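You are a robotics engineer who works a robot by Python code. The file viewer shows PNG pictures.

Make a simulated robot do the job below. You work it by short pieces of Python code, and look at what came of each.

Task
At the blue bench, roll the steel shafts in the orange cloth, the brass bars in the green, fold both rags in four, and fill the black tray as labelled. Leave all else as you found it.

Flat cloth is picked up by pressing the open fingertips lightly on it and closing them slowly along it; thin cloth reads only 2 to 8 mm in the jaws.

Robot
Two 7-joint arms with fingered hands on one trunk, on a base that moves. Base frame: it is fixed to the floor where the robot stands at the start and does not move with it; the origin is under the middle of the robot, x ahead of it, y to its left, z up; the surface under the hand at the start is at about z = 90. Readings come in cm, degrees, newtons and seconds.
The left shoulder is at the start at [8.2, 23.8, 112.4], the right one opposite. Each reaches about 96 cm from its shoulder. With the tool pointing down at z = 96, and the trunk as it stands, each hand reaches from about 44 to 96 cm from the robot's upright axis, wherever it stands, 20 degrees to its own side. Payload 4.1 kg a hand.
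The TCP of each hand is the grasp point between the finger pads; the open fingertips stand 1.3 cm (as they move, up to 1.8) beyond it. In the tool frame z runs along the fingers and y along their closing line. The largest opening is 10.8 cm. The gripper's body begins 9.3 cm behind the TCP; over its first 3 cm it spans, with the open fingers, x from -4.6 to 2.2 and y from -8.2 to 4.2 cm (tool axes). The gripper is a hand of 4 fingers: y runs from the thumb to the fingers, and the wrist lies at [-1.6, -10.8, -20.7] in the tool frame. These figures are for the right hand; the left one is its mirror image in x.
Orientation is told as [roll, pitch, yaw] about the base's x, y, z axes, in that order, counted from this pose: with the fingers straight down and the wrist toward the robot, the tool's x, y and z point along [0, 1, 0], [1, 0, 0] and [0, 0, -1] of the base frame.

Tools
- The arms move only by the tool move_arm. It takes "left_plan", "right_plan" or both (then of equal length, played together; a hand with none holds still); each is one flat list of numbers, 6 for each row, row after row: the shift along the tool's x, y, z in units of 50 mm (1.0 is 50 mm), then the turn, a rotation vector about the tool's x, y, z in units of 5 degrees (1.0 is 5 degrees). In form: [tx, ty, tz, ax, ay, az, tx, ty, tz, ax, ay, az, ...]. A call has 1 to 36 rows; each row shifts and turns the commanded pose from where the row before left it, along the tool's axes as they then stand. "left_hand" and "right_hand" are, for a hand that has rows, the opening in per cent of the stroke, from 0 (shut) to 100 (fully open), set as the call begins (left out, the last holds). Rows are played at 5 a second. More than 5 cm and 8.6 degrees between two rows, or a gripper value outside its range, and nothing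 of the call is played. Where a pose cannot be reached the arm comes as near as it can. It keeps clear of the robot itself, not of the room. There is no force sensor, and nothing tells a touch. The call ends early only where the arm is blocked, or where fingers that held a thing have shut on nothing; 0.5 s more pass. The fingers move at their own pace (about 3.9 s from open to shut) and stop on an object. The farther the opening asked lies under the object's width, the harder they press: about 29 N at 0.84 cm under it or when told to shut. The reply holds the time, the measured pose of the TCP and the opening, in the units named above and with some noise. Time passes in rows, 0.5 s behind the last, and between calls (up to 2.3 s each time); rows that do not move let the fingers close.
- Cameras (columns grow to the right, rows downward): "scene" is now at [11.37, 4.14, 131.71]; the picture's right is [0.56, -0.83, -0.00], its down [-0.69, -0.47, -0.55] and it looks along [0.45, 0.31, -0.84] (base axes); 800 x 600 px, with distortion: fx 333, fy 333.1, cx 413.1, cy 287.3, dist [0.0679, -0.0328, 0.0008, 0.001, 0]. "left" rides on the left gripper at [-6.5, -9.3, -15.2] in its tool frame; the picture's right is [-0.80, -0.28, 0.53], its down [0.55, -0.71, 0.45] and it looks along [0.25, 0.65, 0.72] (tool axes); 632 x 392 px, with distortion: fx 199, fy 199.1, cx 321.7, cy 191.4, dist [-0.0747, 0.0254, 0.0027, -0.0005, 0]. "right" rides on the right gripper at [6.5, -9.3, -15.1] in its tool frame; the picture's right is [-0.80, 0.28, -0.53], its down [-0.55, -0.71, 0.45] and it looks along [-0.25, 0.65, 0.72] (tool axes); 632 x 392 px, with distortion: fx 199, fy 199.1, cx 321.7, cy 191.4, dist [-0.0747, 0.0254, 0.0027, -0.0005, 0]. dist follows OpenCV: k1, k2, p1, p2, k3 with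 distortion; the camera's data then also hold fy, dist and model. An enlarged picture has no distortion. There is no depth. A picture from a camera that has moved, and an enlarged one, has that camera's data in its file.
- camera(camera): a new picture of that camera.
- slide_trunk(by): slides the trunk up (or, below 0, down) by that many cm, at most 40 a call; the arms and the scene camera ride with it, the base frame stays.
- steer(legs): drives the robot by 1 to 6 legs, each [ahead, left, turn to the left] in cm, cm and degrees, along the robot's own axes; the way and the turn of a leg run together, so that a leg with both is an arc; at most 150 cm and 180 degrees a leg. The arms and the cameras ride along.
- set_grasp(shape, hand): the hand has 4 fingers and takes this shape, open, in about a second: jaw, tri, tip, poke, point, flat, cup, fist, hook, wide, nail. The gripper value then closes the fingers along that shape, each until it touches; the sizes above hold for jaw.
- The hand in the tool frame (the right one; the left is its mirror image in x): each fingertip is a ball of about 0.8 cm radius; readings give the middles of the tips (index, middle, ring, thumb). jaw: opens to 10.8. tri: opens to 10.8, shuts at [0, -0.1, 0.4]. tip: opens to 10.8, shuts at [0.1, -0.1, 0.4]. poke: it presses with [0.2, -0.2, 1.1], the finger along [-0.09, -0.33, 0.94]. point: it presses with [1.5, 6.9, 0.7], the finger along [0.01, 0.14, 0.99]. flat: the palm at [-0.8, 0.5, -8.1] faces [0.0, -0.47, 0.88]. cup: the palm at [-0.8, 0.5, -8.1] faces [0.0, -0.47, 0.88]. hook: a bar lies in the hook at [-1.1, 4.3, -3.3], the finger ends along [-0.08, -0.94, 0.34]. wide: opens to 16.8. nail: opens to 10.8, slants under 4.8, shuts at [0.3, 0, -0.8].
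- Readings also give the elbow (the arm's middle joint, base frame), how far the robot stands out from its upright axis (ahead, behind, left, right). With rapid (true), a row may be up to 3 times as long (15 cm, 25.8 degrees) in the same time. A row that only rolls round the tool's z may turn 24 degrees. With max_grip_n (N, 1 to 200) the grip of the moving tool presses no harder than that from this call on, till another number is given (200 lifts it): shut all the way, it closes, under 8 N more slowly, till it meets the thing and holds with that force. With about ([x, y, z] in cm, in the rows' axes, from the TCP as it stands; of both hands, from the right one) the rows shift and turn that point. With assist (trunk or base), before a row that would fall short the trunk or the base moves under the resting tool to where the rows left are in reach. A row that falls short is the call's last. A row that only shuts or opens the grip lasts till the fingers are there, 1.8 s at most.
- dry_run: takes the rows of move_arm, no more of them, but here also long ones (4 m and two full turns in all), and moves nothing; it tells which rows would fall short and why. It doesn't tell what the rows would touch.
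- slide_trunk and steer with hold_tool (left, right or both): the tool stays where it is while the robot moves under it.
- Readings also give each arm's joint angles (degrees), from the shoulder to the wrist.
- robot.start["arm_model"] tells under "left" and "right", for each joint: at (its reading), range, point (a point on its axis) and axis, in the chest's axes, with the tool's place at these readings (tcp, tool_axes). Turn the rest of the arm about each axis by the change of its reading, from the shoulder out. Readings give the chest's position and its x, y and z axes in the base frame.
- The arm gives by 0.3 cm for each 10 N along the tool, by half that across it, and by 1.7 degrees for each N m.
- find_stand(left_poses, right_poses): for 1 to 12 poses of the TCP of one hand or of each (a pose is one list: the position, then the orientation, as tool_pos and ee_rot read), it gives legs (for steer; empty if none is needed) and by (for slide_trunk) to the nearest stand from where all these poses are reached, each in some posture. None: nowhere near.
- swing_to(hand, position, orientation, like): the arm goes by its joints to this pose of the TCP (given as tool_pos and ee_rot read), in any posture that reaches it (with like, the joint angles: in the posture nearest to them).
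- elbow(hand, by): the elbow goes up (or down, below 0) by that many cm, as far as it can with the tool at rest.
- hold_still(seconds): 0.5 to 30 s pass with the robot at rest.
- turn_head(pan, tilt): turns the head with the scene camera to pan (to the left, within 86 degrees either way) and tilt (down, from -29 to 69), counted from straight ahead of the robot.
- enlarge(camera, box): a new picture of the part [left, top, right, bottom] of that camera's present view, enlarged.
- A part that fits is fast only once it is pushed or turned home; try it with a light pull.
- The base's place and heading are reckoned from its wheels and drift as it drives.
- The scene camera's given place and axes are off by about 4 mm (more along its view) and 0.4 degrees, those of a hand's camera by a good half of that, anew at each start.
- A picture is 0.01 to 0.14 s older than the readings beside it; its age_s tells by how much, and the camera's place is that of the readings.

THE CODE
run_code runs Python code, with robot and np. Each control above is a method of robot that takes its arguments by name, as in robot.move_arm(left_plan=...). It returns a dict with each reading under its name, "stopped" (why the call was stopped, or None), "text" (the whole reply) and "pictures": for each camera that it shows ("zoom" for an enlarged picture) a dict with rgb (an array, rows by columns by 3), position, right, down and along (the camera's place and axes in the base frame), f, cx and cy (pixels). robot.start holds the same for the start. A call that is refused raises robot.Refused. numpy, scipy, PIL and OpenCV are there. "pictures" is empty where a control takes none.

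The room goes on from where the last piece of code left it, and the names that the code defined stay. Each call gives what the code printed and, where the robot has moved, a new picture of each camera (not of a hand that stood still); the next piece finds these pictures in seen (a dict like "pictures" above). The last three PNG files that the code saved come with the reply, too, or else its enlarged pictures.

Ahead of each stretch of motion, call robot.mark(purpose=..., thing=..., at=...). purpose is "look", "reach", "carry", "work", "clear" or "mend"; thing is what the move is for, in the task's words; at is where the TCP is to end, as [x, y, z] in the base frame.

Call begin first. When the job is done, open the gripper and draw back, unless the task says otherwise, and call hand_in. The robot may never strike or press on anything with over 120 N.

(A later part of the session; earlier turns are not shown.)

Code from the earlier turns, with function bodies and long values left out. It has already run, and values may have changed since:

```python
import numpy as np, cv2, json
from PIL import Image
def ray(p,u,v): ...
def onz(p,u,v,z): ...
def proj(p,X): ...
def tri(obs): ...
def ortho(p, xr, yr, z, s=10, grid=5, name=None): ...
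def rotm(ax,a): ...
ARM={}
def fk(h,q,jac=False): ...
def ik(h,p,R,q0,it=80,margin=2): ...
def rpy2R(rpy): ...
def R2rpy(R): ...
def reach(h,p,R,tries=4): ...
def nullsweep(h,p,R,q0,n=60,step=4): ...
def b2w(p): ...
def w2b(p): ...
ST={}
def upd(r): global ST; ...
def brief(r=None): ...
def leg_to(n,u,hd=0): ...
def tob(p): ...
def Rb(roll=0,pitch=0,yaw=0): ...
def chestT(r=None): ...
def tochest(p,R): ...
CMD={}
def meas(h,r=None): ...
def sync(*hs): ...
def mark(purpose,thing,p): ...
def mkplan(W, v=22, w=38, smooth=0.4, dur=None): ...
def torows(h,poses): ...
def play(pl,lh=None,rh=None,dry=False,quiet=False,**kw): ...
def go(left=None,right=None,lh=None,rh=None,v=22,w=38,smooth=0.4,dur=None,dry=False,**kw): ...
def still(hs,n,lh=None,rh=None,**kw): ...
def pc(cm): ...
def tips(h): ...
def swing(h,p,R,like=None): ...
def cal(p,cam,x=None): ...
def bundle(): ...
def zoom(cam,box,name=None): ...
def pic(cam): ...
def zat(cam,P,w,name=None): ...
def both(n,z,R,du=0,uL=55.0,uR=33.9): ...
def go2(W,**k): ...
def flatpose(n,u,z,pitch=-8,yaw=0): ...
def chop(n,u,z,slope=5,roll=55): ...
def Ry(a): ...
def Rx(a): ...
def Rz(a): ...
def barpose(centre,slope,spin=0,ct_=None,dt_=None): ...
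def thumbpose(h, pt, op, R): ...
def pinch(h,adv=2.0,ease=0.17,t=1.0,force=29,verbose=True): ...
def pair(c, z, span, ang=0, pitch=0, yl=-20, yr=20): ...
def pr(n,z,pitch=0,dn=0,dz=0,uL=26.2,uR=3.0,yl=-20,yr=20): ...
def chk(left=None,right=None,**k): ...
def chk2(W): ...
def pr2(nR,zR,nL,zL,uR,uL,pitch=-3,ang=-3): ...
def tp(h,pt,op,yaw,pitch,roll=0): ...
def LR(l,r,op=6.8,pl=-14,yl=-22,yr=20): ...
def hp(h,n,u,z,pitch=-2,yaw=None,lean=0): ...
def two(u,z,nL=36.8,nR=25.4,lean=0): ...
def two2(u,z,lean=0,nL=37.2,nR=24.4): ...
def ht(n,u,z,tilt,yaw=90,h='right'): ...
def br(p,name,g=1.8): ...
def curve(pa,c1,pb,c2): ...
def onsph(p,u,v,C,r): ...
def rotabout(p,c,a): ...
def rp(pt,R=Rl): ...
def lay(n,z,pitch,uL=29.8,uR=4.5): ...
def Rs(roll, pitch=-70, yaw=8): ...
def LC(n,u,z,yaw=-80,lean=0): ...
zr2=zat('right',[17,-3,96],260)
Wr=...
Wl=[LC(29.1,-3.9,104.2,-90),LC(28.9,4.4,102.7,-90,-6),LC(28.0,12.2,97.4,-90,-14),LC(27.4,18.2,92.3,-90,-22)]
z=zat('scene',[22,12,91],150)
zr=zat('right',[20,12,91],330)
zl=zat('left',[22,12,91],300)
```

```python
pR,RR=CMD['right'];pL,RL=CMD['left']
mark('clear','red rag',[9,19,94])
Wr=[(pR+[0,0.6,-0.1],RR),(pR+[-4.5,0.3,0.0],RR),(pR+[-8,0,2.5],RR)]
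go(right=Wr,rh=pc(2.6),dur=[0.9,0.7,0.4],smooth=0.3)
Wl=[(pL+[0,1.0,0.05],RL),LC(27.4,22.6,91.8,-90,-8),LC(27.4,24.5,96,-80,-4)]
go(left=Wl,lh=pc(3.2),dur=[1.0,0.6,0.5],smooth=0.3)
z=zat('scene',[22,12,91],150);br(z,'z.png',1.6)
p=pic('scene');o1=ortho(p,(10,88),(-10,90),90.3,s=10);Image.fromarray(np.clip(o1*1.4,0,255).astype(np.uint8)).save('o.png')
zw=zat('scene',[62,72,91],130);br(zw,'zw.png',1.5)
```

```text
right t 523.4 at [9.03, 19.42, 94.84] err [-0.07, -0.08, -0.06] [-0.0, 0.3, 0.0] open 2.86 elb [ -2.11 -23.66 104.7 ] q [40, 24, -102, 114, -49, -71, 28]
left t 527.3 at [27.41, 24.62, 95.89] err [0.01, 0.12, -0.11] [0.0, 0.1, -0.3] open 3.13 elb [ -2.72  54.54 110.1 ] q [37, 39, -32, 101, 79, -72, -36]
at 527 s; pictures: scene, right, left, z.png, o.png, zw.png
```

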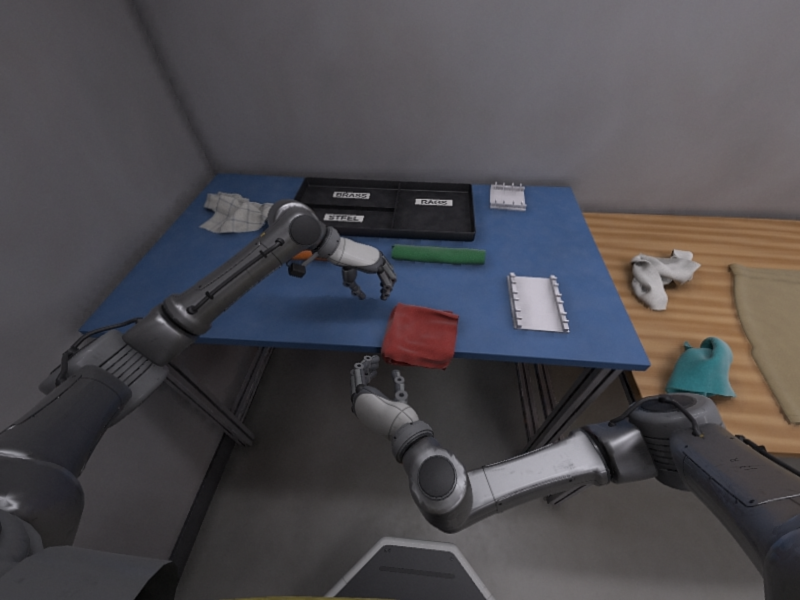

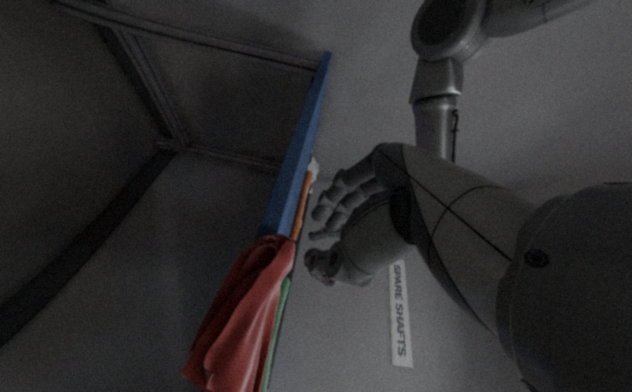

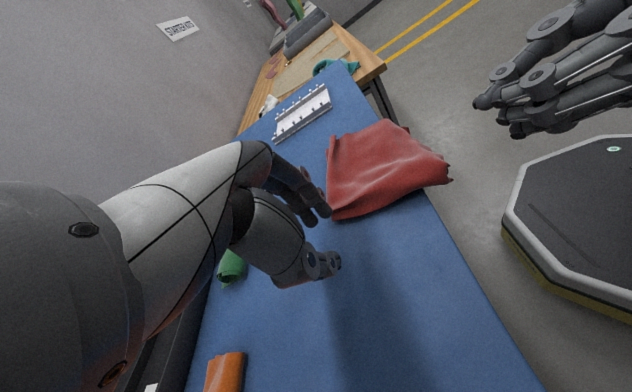

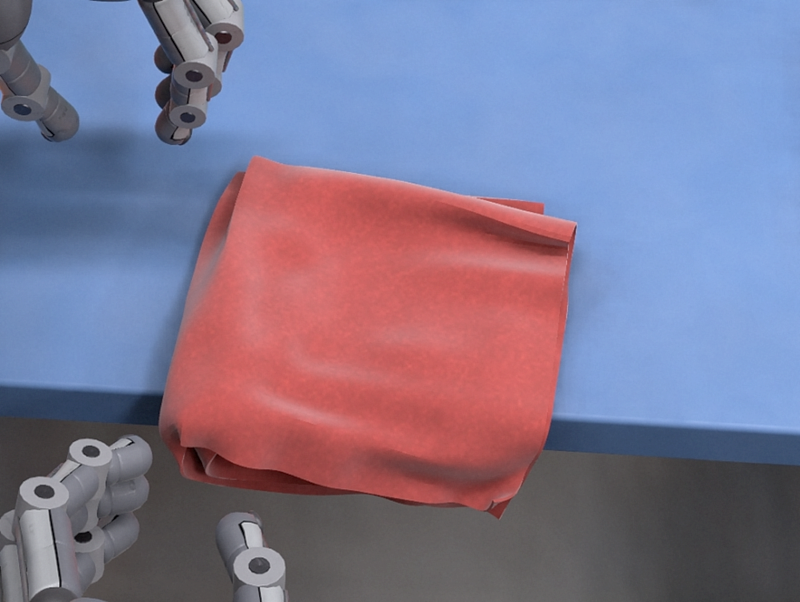

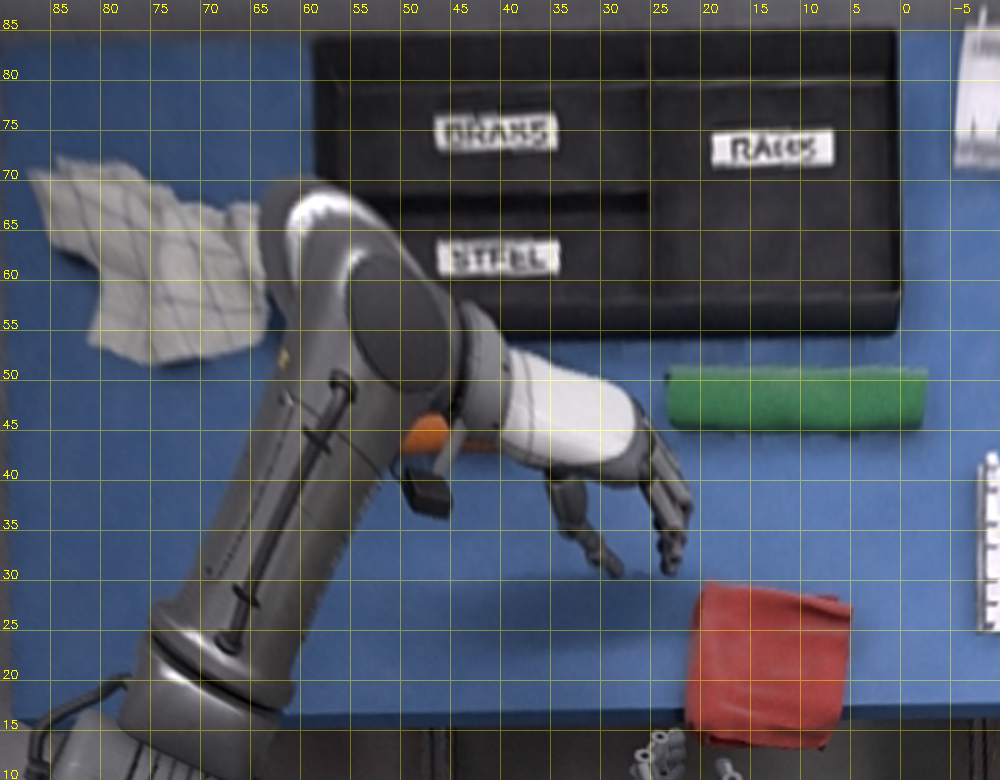

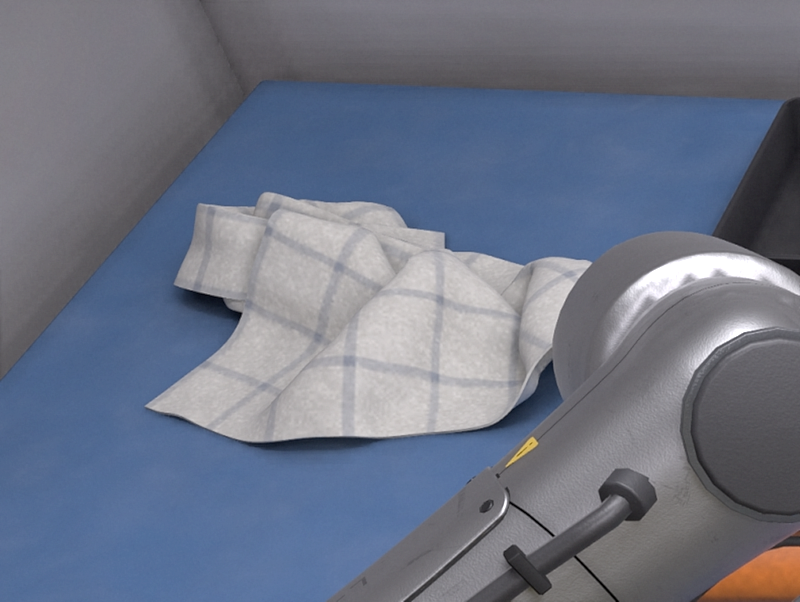

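```python
C_,o_=chestT(); print(o_,np.round(C_,3))
print(ARM['left']['pt'])
def sols(h,p,R,base,cz=132.15,ntry=24,seed=0):
    n0,u0,hd=base;C=Rz(hd);o=np.array([n0,u0,cz])+C@np.array([o_[0]+34.32,o_[1]-10.17,0])
    pc_,Rc=C.T@(np.array(p,float)-o),C.T@R;rg=np.random.default_rng(seed);out=[]
    for k in range(ntry):
        q0=np.array([rg.uniform(10,90),rg.uniform(10,60),rg.uniform(-120,-10),rg.uniform(40,120),rg.uniform(-40,100),rg.uniform(-90,-20),rg.uniform(-40,90)])
        q,e=ik(h,pc_,Rc,q0,it=50)
        if e<0.1: out.append((q,C@fk(h,q)[2][3]+o))
    return out
for base in [(-7,24,25),(-7,24,40),(-7,30,30),(-10,24,30)]:
    for h,p,R in(('left',[55,79,91.3],Rz(-10)@Rb()),('right',[62,61,91.3],Rz(45)@Rb())):
        s=sols(h,p,R,base,ntry=10)
        print(base,h,len(s),[(int(e[1]),int(e[2])) for q,e in s])
```

```text
[-34.23  10.67 132.15] [[ 1. -0.  0.]
 [ 0.  1.  0.]
 [-0. -0.  1.]]
[[ 6.59 16.43  0.07]
 [ 7.76 23.68  0.42]
 [10.08 34.93  0.13]
 [18.19 60.66  1.01]
 [26.01 54.82  6.13]
 [41.83 42.37 18.02]
 [45.16 42.38 13.64]]
(-7, 24, 25) left 10 [(77, 130), (65, 108), (66, 108), (74, 134), (77, 117), (74, 112), (76, 115), (78, 118), (75, 114), (77, 116)]
(-7, 24, 25) right 10 [(23, 126), (30, 110), (29, 109), (21, 119), (23, 111), (25, 109), (25, 109), (23, 111), (22, 112), (21, 115)]
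(-7, 24, 40) left 9 [(66, 123), (65, 121), (65, 121), (67, 121), (65, 121), (66, 121), (67, 121), (65, 121), (66, 121)]
(-7, 24, 40) right 10 [(23, 129), (33, 104), (30, 103), (19, 119), (21, 108), (24, 104), (24, 104), (21, 108), (20, 109), (19, 113)]
(-7, 30, 30) left 10 [(80, 132), (67, 107), (69, 107), (80, 132), (81, 115), (76, 110), (79, 113), (80, 115), (78, 112), (81, 116)]
(-7, 30, 30) right 10 [(23, 128), (34, 104), (31, 103), (19, 119), (21, 108), (25, 104), (25, 105), (22, 107), (21, 108), (20, 113)]
(-10, 24, 30) left 10 [(72, 125), (65, 115), (65, 115), (71, 126), (72, 119), (70, 116), (71, 118), (72, 119), (70, 117), (71, 118)]
(-10, 24, 30) right 10 [(23, 126), (31, 110), (29, 109), (21, 120), (23, 111), (26, 109), (25, 110), (23, 111), (23, 112), (21, 115)]
at 527 s; pictures: none, as the robot has not moved
```

```python
Wl=[(np.array([28,26,102.]),Rz(-55)@Rb()),(np.array([29,27,107.]),Rz(-30)@Ry(-3)@Rb())]
Wr=[(np.array([13,13,102.]),Rz(35)@Ry(-40)@Rb()),(np.array([22,3,107.]),Rz(15)@Ry(-5)@Rb())]
chk(left=Wl,right=Wr)
mark('reach','white rag',[50,68,107])
go(left=Wl,right=Wr,lh=pc(3.4),rh=pc(3.4))
upd(robot.steer(legs=[leg_to(-7,24,25)]));sync();brief()
upd(robot.turn_head(pan=12,tilt=44))
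zw=zat('scene',[60,71,91],170);br(zw,'zw.png',1.4)
```

```text
left t 531.3 at [28.96, 26.96, 106.98] err [-0.04, -0.04, -0.02] [-0.1, -0.1, -0.1] open 3.26 elb [ -2.6   54.61 110.3 ] q [37, 39, -29, 120, 42, -84, 26]
right t 531.3 at [21.94, 2.99, 106.89] err [-0.06, -0.01, -0.11] [0.1, 0.2, 0.2] open 3.54 elb [  2.35 -33.77 117.3 ] q [51, 45, -60, 133, 28, -89, 72]
t 534.1 stopped None | robot n,u,hd [-7.89 24.16] 25.3 out [71.0, 29.0, 52.0, 52.0] chest z 132.12
  left nuz [42.89, 65.99, 106.88] rpy [ 0. -3. -5.] open 3.26 jaw q [36.8, 38.9, -29.2, 119.8, 42.5, -84.1, 26.3] elb [  2.46  77.65 110.3 ]
  right nuz [46.69, 41.29, 106.86] rpy [ 0.2 -4.8 40.3] open 3.54 jaw q [50.8, 44.7, -60.3, 132.9, 27.9, -88.9, 71.8] elb [ 44.44  -0.38 117.3 ]
at 535 s; pictures: scene, right, left, zw.png
```

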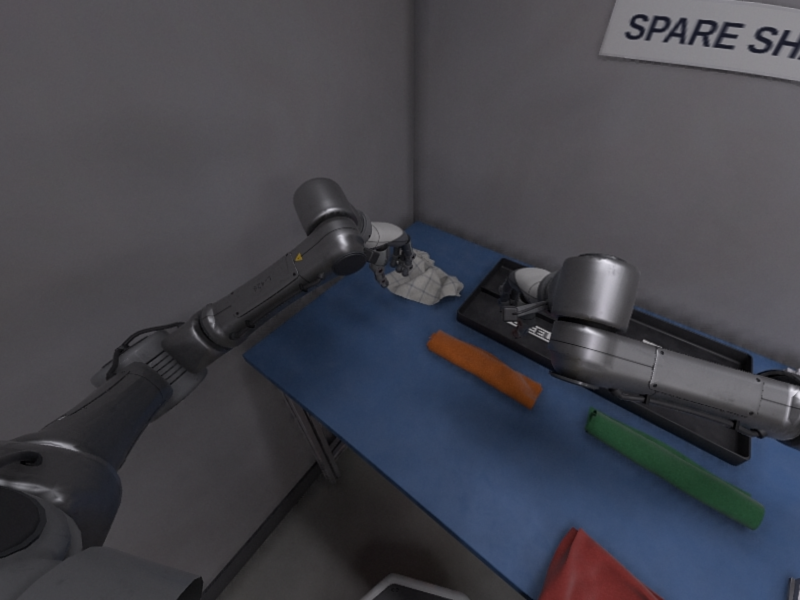

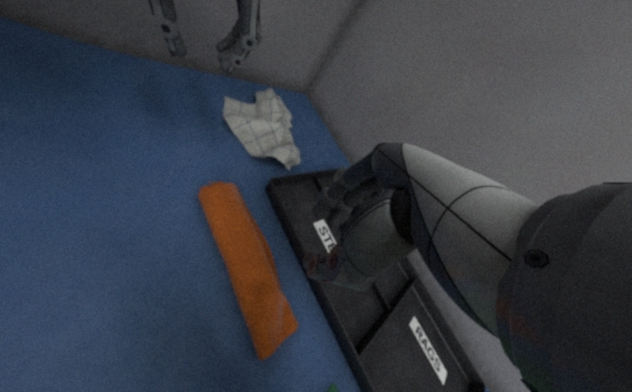

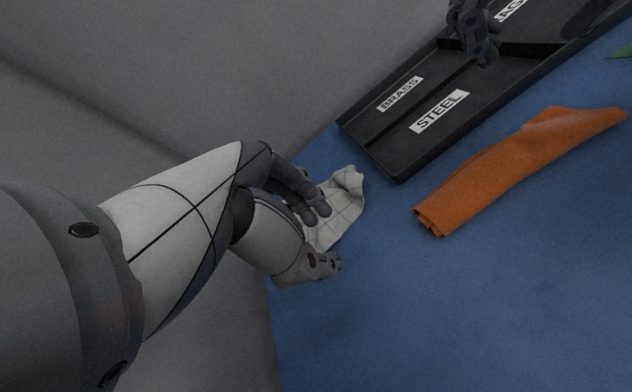

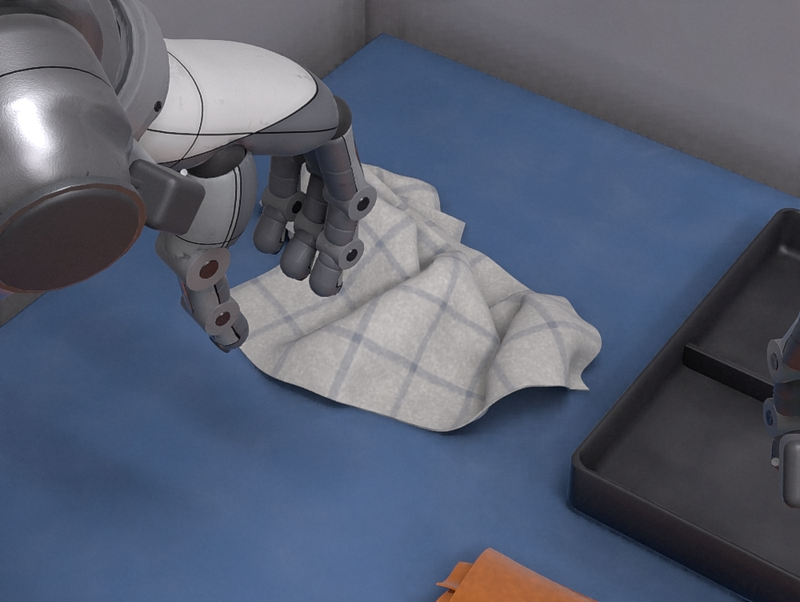

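```python
zb=zat('scene',[61,62,91],60);br(zb,'zb.png',1.4)
zr=zat('right',[58,71,91],110);br(zr,'zr.png',1.7)
zl=zat('left',[60,62,91],75);br(zl,'zl.png',1.7)
```

```text
at 535 s; pictures: zb.png, zr.png, zl.png
```

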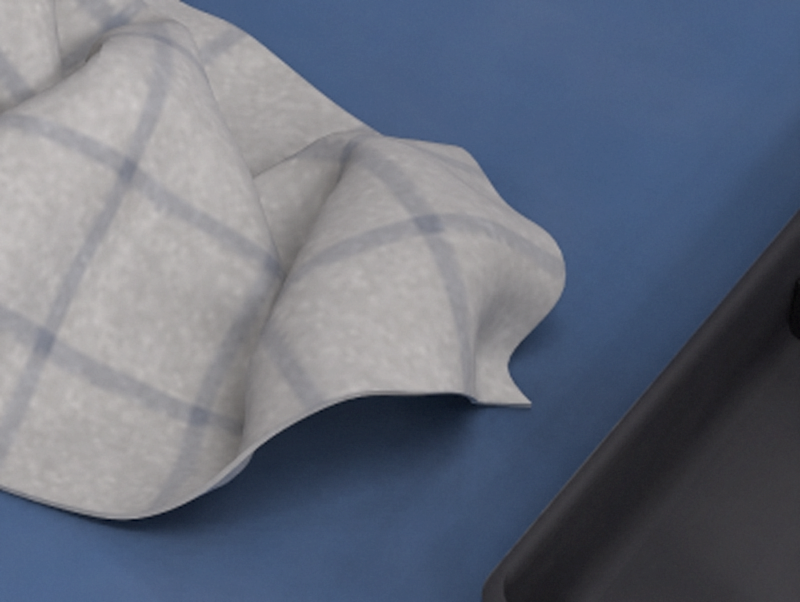

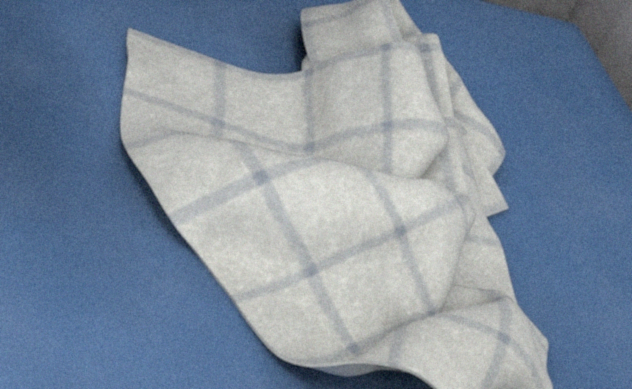

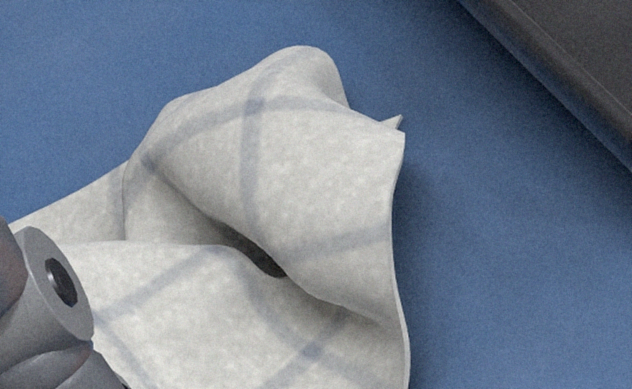

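```python
print('B tip',tri([(zb,531,404),(zl,401,116)]))
print('grid x',tri([(zb,428,223),(zl,254,104)]))
print('front edge');curve(zb,[(500,403),(475,398),(455,393),(410,392),(360,396),(310,415),(255,450),(200,495),(140,518)],zl,[(401,116),(396,127),(405,134),(402,160),(392,200),(389,240),(397,290),(408,340),(410,385)])
print('side edge');curve(zb,[(510,370),(530,330),(558,295),(565,265),(545,228)],zl,[(401,116),(380,122),(350,108),(338,75),(320,50),(295,47),(265,60)])
print('A',onz(zr,129,28,90.1),'edges',onz(zr,122,130,90.1),onz(zr,175,222,90.1),onz(zr,222,62,90.1),onz(zr,270,73,90.1))
print('tray corner',onz(zb,490,590,93.3),onz(zb,790,222,93.3))
zs=zat('scene',[56,76,91],80);br(zs,'zs.png',1.4)
```

```text
B tip (array([61.86, 59.06, 89.34]), [0.07, 0.07])
grid x (array([61.55, 61.74, 93.23]), [0.1, 0.1])
front edge
(500, 403) [404. 133.] [60.9 59.3 89.9] [0.0, 0.0]
(475, 398) [404. 140.] [60.  59.4 90.8] [0.0, 0.0]
(455, 393) [404. 143.] [59.2 59.5 91.5] [0.01, 0.01]
(410, 392) [400. 166.] [58.1 59.9 92.1] [0.0, 0.0]
(360, 396) [392. 201.] [57.3 60.6 92.3] [0.0, 0.0]
(310, 415) [390. 245.] [56.5 61.2 92. ] [0.01, 0.01]
(255, 450) [399. 299.] [55.5 61.8 91.5] [0.01, 0.01]
(200, 495) [409. 364.] [54.7 62.5 90.4] [0.0, 0.0]
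(140, 518) [410. 385.] [53.2 62.7 91.2] [0.32, 0.32]
side edge
(510, 370) [377. 120.] [61.8 59.6 89.9] [0.0, 0.0]
(530, 330) [347. 101.] [63.  59.9 90. ] [0.01, 0.01]
(558, 295) [333.  68.] [63.6 59.7 90.6] [0.01, 0.01]
(565, 265) [317.  50.] [63.8 59.7 91.3] [0.0, 0.0]
(545, 228) [282.  53.] [64.3 60.5 91.6] [0.0, 0.0]
A [53.38 81.01 90.1 ] edges [51.22 74.82 90.1 ] [51.73 70.14 90.1 ] [56.95 79.88 90.1 ] [59.1 79.7 90.1]
tray corner [53.62 55.46 93.3 ] [65.75 55.84 93.3 ]
at 535 s; pictures: zs.png
```

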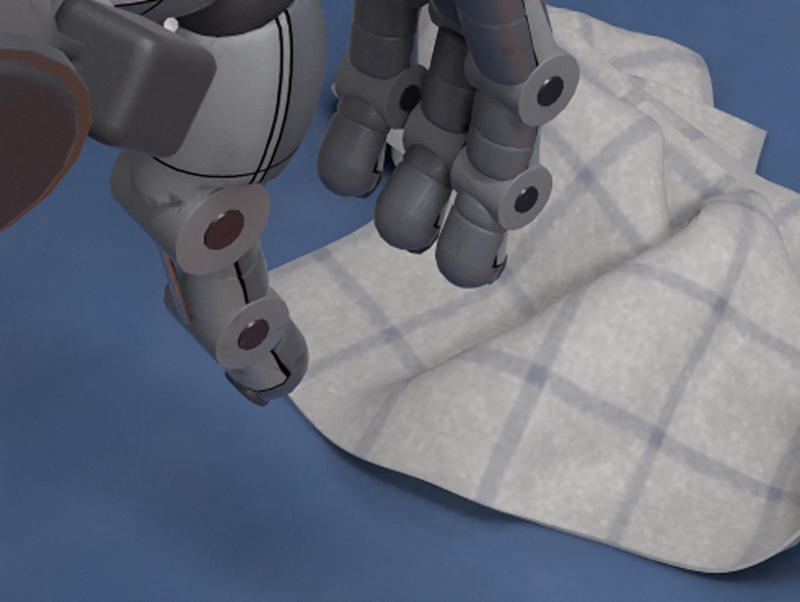

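```python
Lh=tp('left',[53.1,77.9,94.0],3.3,-8,-2)
Rh=tp('right',[60.6,57.6,95.6],2.8,78,-2)
Lp=tp('left',[53.1,77.9,90.8],3.3,-8,-2);Rp=tp('right',[60.9,59.7,90.8],2.8,78,-2)
W=[(Lh,Rh)]
chk2(W+[(Lp,Rp)])
p=pic('scene');print('wall foot?',onz(p,265,565,0),onz(p,310,495,0),onz(p,200,590,0))
```

```text
wall foot? [-12.31  84.43   0.  ] [11.02 88.36  0.  ] [-29.47  96.35   0.  ]
at 535 s; pictures: scene
```

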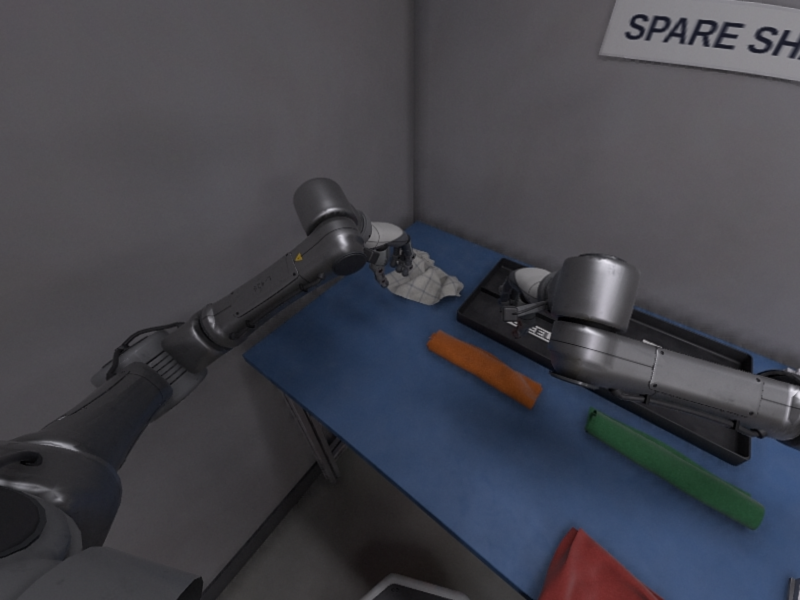

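```python
zf=zoom('scene',[170,450,370,600]);br(zf,'zf.png',2.2)
print(onz(p,414,222,89.9),onz(p,244,356,89.9))
```

```text
[82.19 90.19 89.9 ] [16.02 88.06 89.9 ]
at 535 s; pictures: zf.png
```

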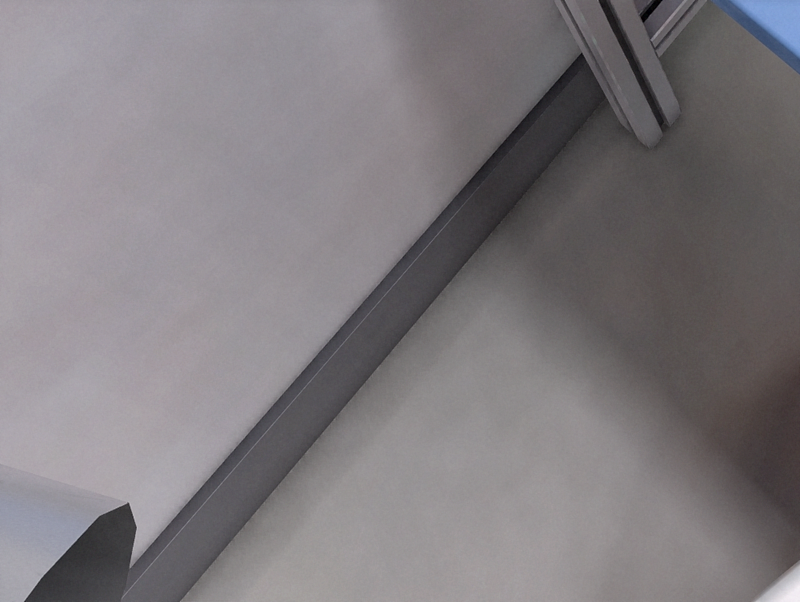

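```python
print(onz(zf,182,600,0),onz(zf,600,105,0))
Lh=tp('left',[53.2,78.1,93.4],3.3,-12,-2)
W=[((Lh[0]+[-3,-3,5],Rz(-8)@Ry(-2)@Rb()),(Rh[0]+[-3,-4,4],Rz(68)@Ry(-3)@Rb())),(Lh,Rh)]
chk2(W)
mark('reach','white rag: corners',Lh[0])
go2(W,rh=pc(2.8),v=[18,12])
zl=zat('left',[55,78,90.5],190);br(zl,'zl.png',1.7)
zr=zat('right',[61,61,91],190);br(zr,'zr.png',1.7)
zs=zat('scene',[58,70,91],150);br(zs,'zs.png',1.4)
print(tips('left'),tips('right'))
```

```text
[-27.91  89.8    0.  ] [18.63 90.64  0.  ]
left t 537.8 at [55.44, 77.44, 93.79] err [-0.06, -0.04, 0.04] [-0.2, 0.2, -0.1] open 3.3 elb [ 10.45  74.72 112.8 ] q [48, 31, -34, 70, 56, -59, -9]
right t 537.8 at [60.92, 59.68, 96.0] err [-0.03, -0.02, 0.06] [-0.0, -0.2, -0.1] open 2.99 elb [ 44.95  16.86 120.7 ] q [67, 24, -68, 69, 68, -45, 4]
[[57.76 76.   93.45]
 [58.02 77.84 93.37]
 [58.48 79.65 93.82]
 [53.08 78.08 93.4 ]] [[60.64 61.93 95.67]
 [62.35 61.7  95.65]
 [64.01 61.33 96.14]
 [60.49 57.47 95.63]]
at 538 s; pictures: scene, right, left, zl.png, zr.png, zs.png
```

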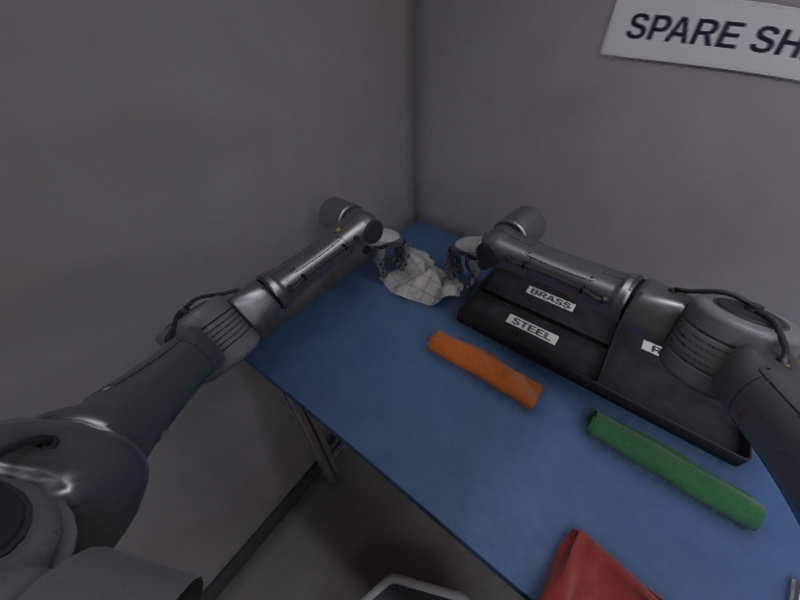

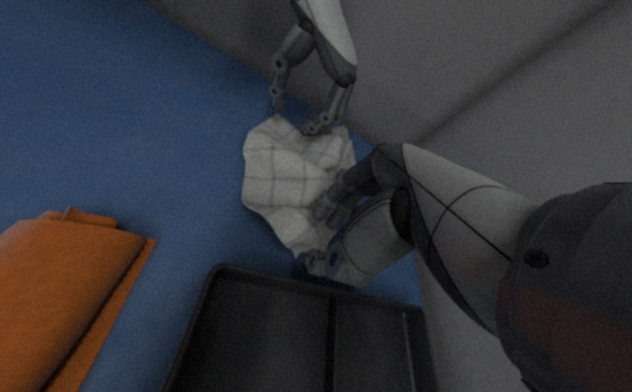

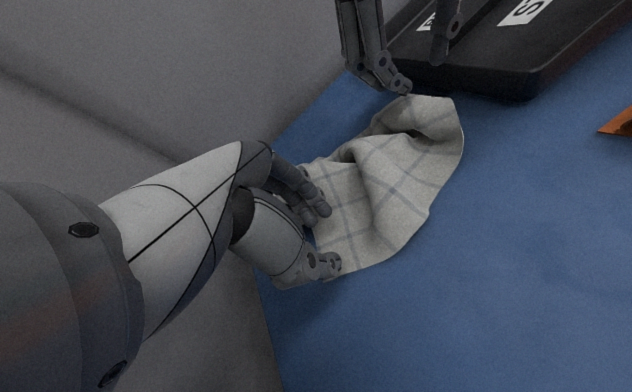

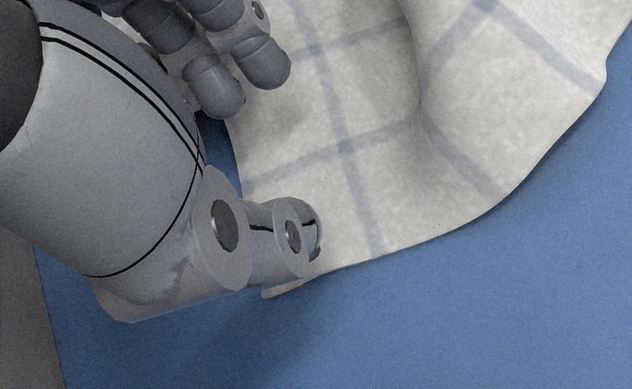

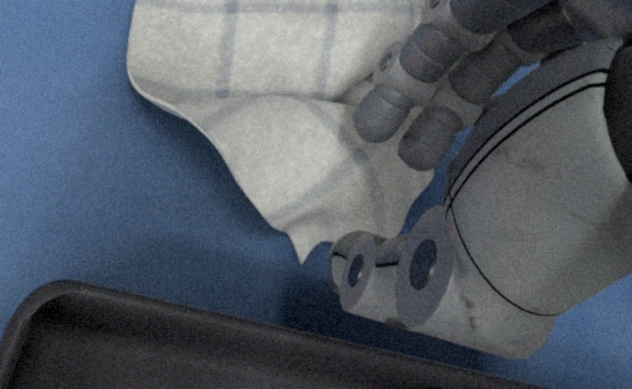

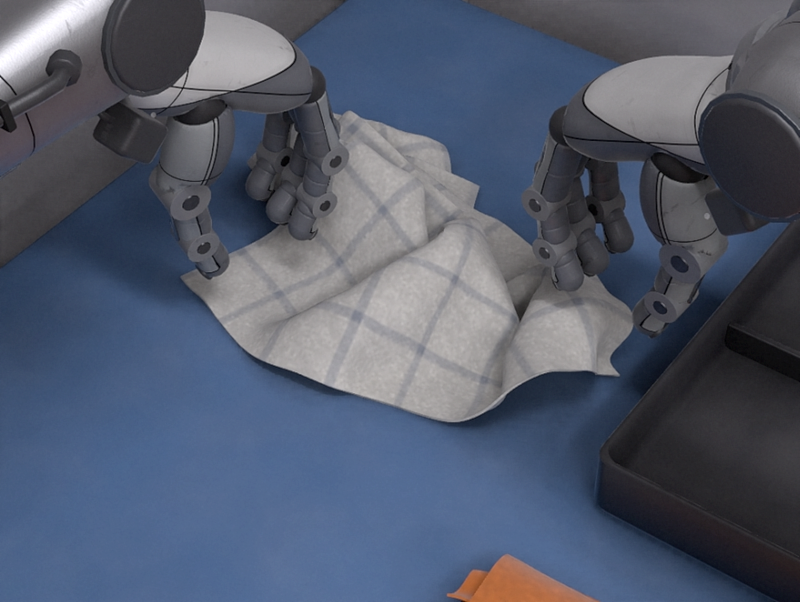

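```python
print('B',tri([(zr,303,265),(zs,619,376)]),tri([(zr,303,265),(zb,531,404)]),onz(zr,303,265,90.05))
print('cross',tri([(zr,358,158),(zb,428,223)]))
curve(zb,[(500,403),(475,398),(455,393),(410,392),(360,396)],zr,[(303,265),(295,248),(288,235),(270,228),(250,200),(225,165),(205,130)])
curve(zb,[(515,385),(510,365),(530,330),(558,295)],zr,[(303,265),(312,250),(322,240),(350,240),(390,238),(410,210),(432,175)])
print('A',tri([(zl,262,297),(zs,182,277)]),onz(zl,262,297,90.05))
for q in [(320,275),(385,254),(450,230),(243,192),(232,140)]: print(onz(zl,*q,90.05))
```

```text
B (array([61.63, 58.91, 89.38]), [0.07, 0.07]) (array([61.54, 58.85, 89.59]), [0.08, 0.08]) [61.33 58.61 90.05]
cross (array([61.25, 61.54, 93.34]), [0.08, 0.08])
(500, 403) [292. 243.] [60.8 59.3 90. ] [0.0, 0.0]
(475, 398) [266. 223.] [59.1 59.  91.8] [0.01, 0.01]
(455, 393) [255. 208.] [58.4 59.1 92.4] [0.01, 0.01]
(410, 392) [234. 178.] [57.3 59.5 93.1] [0.01, 0.01]
(360, 396) [214. 146.] [56.4 60.1 93.3] [0.0, 0.0]
(515, 385) [314. 248.] [61.9 59.5 89.5] [0.0, 0.0]
(510, 365) [322. 240.] [62.  59.8 89.8] [0.0, 0.0]
(530, 330) [335. 240.] [61.8 59.3 91.3] [0.0, 0.0]
(558, 295) [330. 240.] [60.1 58.  94.4] [0.0, 0.0]
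A (array([54.19, 81.82, 88.95]), [0.11, 0.11]) [53.57 81.4  90.05]
[52.88 79.36 90.05]
[52.08 77.31 90.05]
[51.41 75.36 90.05]
[56.97 80.3  90.05]
[59.   79.71 90.05]
at 538 s; pictures: none, as the robot has not moved
```

```python
Lp=tp('left',[53.55,78.5,90.76],3.3,-12,-2)
def RB(n,u,z): return tp('right',[n,u,z],2.9,80,-2)
W=[(tp('left',[53.5,78.4,92.6],3.3,-12,-2),RB(60.7,57.7,94.1)),(tp('left',[53.55,78.5,91.8],3.3,-12,-2),RB(61.05,59.15,92.6)),(Lp,RB(61.35,59.75,90.76))]
chk2(W)
mark('reach','white rag: corners',Lp[0])
go2(W,dur=[0.35,0.4,0.5],smooth=0.25)
zl=zat('left',[55,78,90.5],190);br(zl,'zl.png',1.7)
zr=zat('right',[61,61,91],150);br(zr,'zr.png',1.7)
zs=zat('scene',[61,61,91],60);br(zs,'zs.png',1.4)
print(tips('left'),tips('right'))
```

```text
left t 539.9 at [55.75, 77.85, 91.35] err [-0.1, -0.03, 0.24] [-0.1, 0.2, -0.0] open 3.3 elb [ 11.1   73.78 112.4 ] q [48, 30, -34, 65, 57, -56, -12]
right t 539.9 at [61.62, 61.89, 91.42] err [-0.0, -0.02, 0.31] [-0.3, -0.0, -0.2] open 2.92 elb [ 42.46  21.95 119.3 ] q [68, 15, -67, 52, 75, -42, -9]
[[58.06 76.42 91.01]
 [58.32 78.25 90.93]
 [58.79 80.07 91.38]
 [53.38 78.48 90.96]] [[61.2  64.   91.06]
 [62.96 63.79 91.03]
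 [64.56 63.38 91.51]
 [61.27 59.66 91.06]]
at 540 s; pictures: scene, right, left, zl.png, zr.png, zs.png
```

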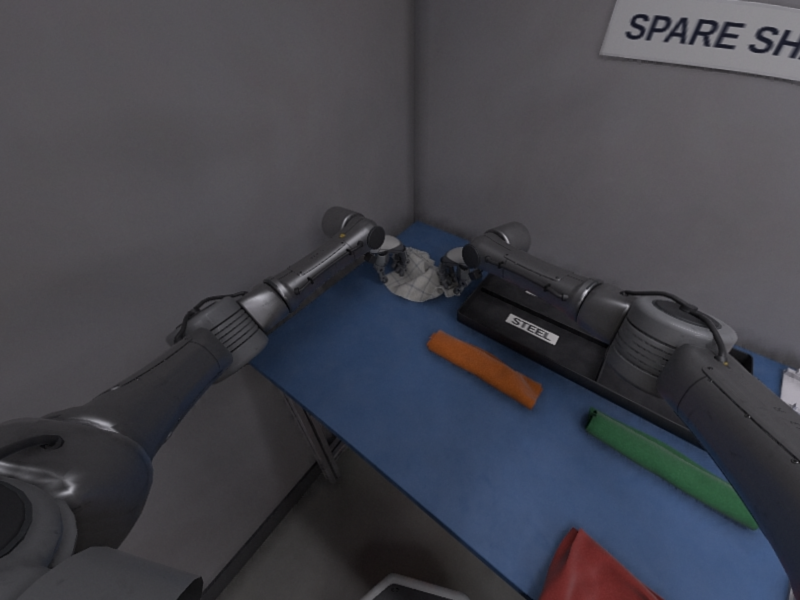

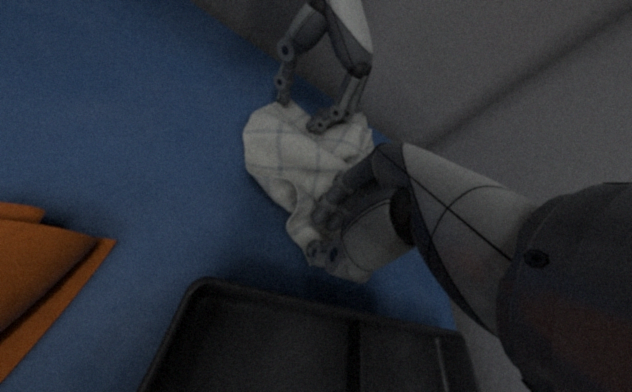

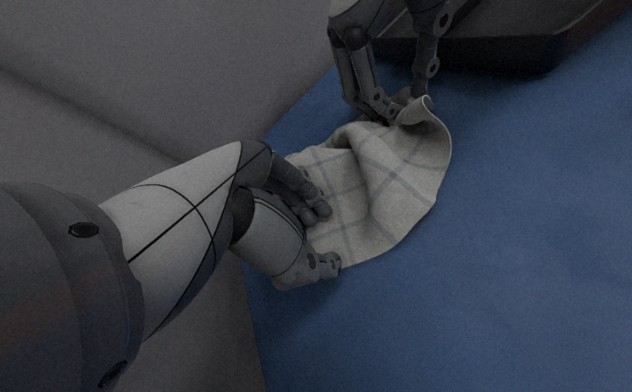

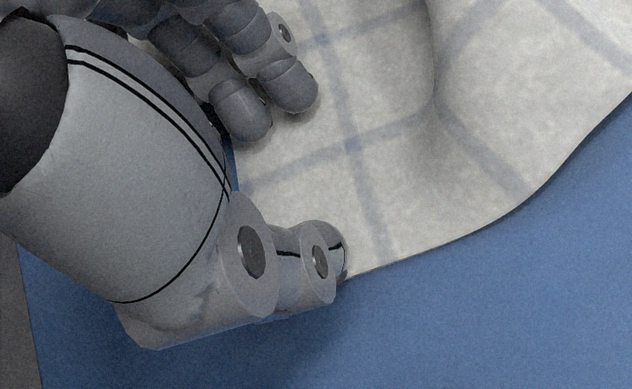

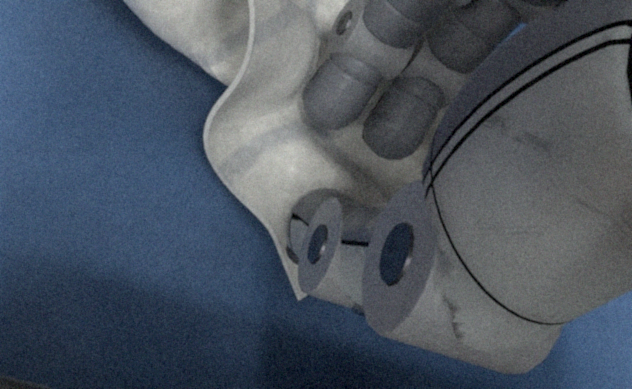

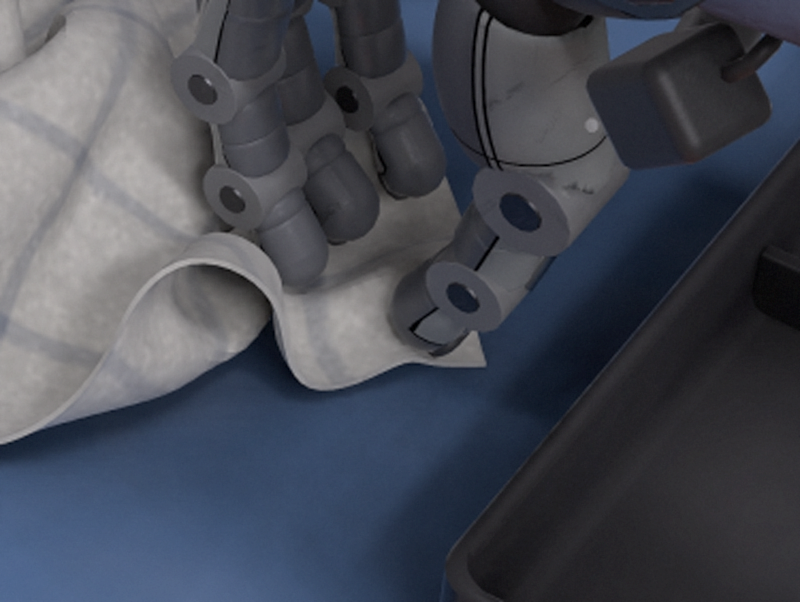

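```python
def pinch2(adv={'left':1.9,'right':1.7},t=1.0,e1=0.2,e2=0.5):
    Wd={}
    for h,a_ in adv.items():
        p0,Rr=CMD[h];yv=Rr@[0,1,0];yv[2]=0;yv/=np.linalg.norm(yv);q=p0+yv*a_
        Wd[h]=[(q,Rr),(q+[0,0,e1],Rr),(q+[0,0,e1+0.05],Rr),(q+[0,0,e2],Rr)]
    go(**Wd,dur=[t,0.3,0.5,0.4],smooth=0.2,max_grip_n=29,**{h[0]+'h':0 for h in adv})
    for h in adv: print(ST[h+'_fingertips'])
pinch2()
zl=zat('left',[57,77,90.5],190);br(zl,'zl.png',1.7)
zr=zat('right',[61,63,91],150);br(zr,'zr.png',1.7)
zs=zat('scene',[59,70,91],120);br(zs,'zs.png',1.4)
```

```text
left t 544.0 at [57.73, 77.48, 91.6] err [0.02, -0.01, -0.01] [-0.2, 0.1, -0.0] open 0.0 elb [ 13.08  72.73 113.4 ] q [51, 28, -35, 60, 57, -55, -14]
right t 544.0 at [61.96, 63.46, 91.73] err [0.04, -0.13, 0.12] [-0.1, -0.2, -0.2] open 0.0 elb [ 41.67  24.08 119.8 ] q [69, 12, -66, 47, 77, -42, -12]
[[-0.87, 0.16, 0.44], [1.06, -0.1, 0.4], [2.65, 0.0, 0.01], [-0.11, -0.8, 0.18]]
[[1.1, 0.73, 0.44], [-0.99, 0.98, 0.46], [-2.74, 0.38, -0.09], [0.42, 0.58, -0.24]]
at 546 s; pictures: scene, right, left, zl.png, zr.png, zs.png
```

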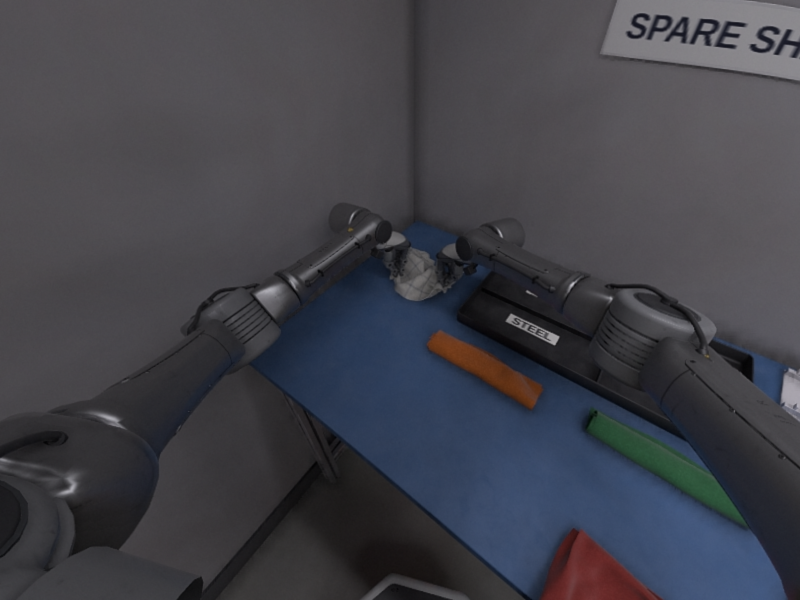

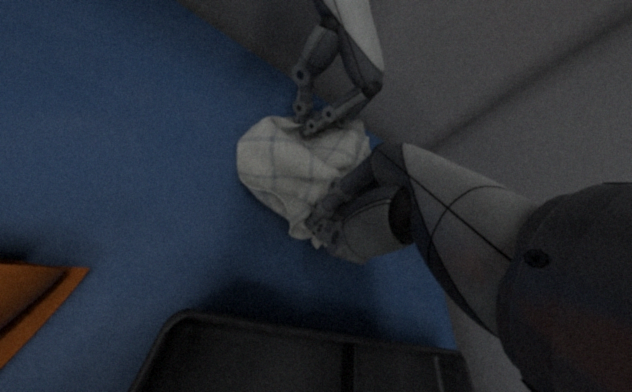

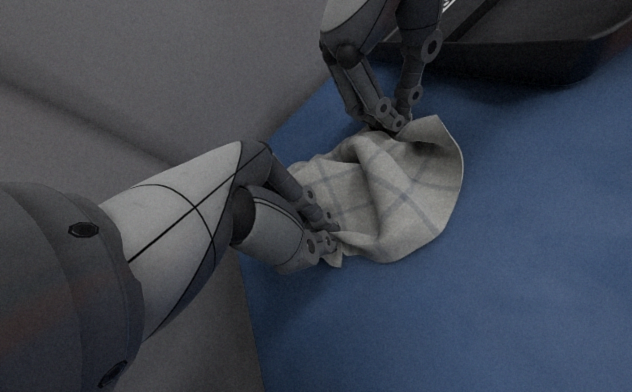

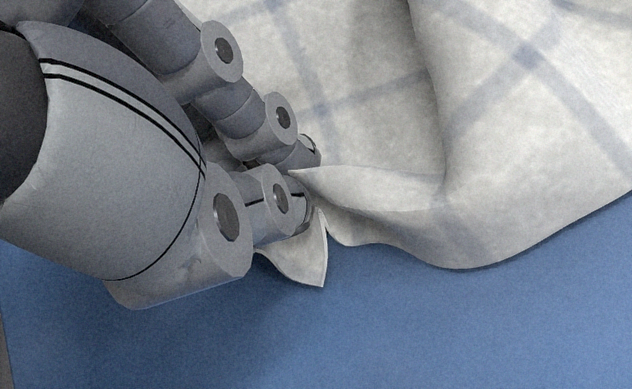

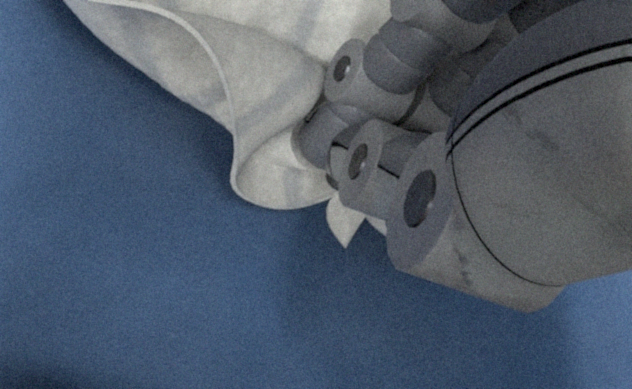

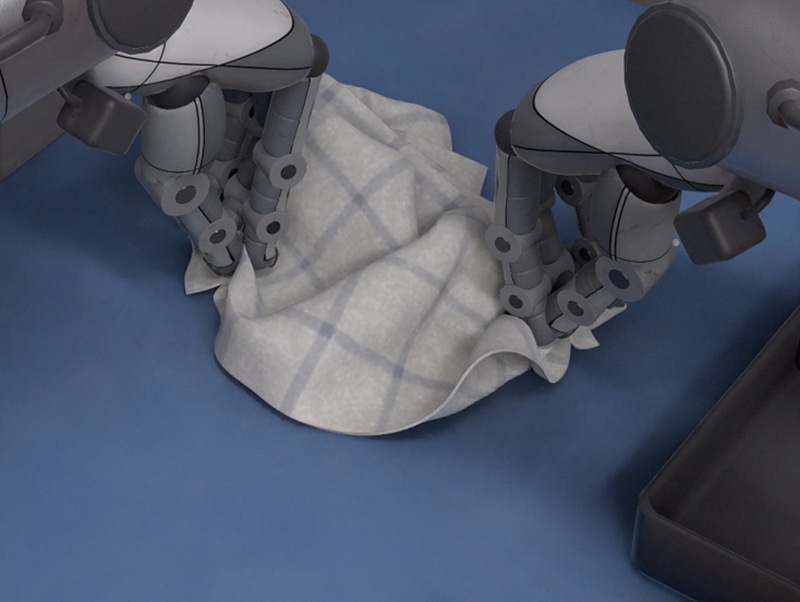

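```python
def P_(n,u,z,yaw,pitch=-2): return np.array([n,u,z],float),Rz(yaw)@Ry(pitch)@Rb()
W=[(P_(57,77.3,97,-10),P_(61.8,63.2,97,80)),(P_(52,76,113,0,-4),P_(60,58.5,113,74,-4)),(P_(45.5,62.5,127,15,-8),P_(54.6,43,127,60,-8))]
chk2(W)
mark('carry','white rag: hang it',W[-1][0][0])
go2(W[:1],v=8)
print(ST['left_fingertips'],ST['right_fingertips'])
go2(W[1:],v=15,smooth=0.7)
brief()
zs=zat('scene',[50,52,112],300);br(zs,'zs.png',1.3)
```

```text
left t 550.3 at [56.97, 77.32, 97.02] err [-0.03, 0.02, 0.02] [-0.0, -0.1, -0.3] open 0.0 elb [ 11.78  74.61 114.1 ] q [50, 31, -33, 70, 55, -61, -6]
right t 550.3 at [61.76, 63.15, 97.03] err [-0.04, -0.05, 0.03] [-0.2, -0.1, -0.2] open 0.0 elb [ 43.83  21.62 122.3 ] q [72, 18, -67, 57, 75, -45, -5]
[[-0.87, 0.16, 0.44], [1.06, -0.1, 0.4], [2.65, 0.0, 0.01], [-0.04, -0.87, 0.28]] [[1.04, 1.07, 0.58], [-0.94, 0.91, 0.49], [-2.68, 0.21, 0.03], [0.42, 0.58, -0.24]]
left t 555.0 at [45.45, 62.56, 126.99] err [-0.05, 0.06, -0.01] [-0.1, 0.2, -0.2] open 0.0 elb [ 12.43  79.33 125.  ] q [64, 42, -34, 123, 47, -103, 58]
right t 555.0 at [54.61, 42.94, 127.04] err [0.01, -0.06, 0.04] [-0.0, 0.1, 0.1] open 0.0 elb [ 47.51  -2.61 135.7 ] q [76, 59, -53, 121, 68, -69, 46]
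t 555.0 stopped None | robot n,u,hd [-7.89 24.15] 25.3 out [70.0, 29.0, 49.0, 55.0] chest z 132.21
  left nuz [45.45, 62.56, 126.99] rpy [-0.  -7.8 14.8] open 0.0 jaw q [63.8, 42.1, -34.3, 122.9, 47.0, -103.4, 58.4] elb [ 12.43  79.33 125.  ]
  right nuz [54.61, 42.94, 127.04] rpy [ 0.1 -7.9 60.1] open 0.0 jaw q [76.2, 59.2, -53.2, 120.8, 67.8, -68.9, 45.8] elb [ 47.51  -2.61 135.7 ]
at 556 s; pictures: scene, right, left, zs.png
```

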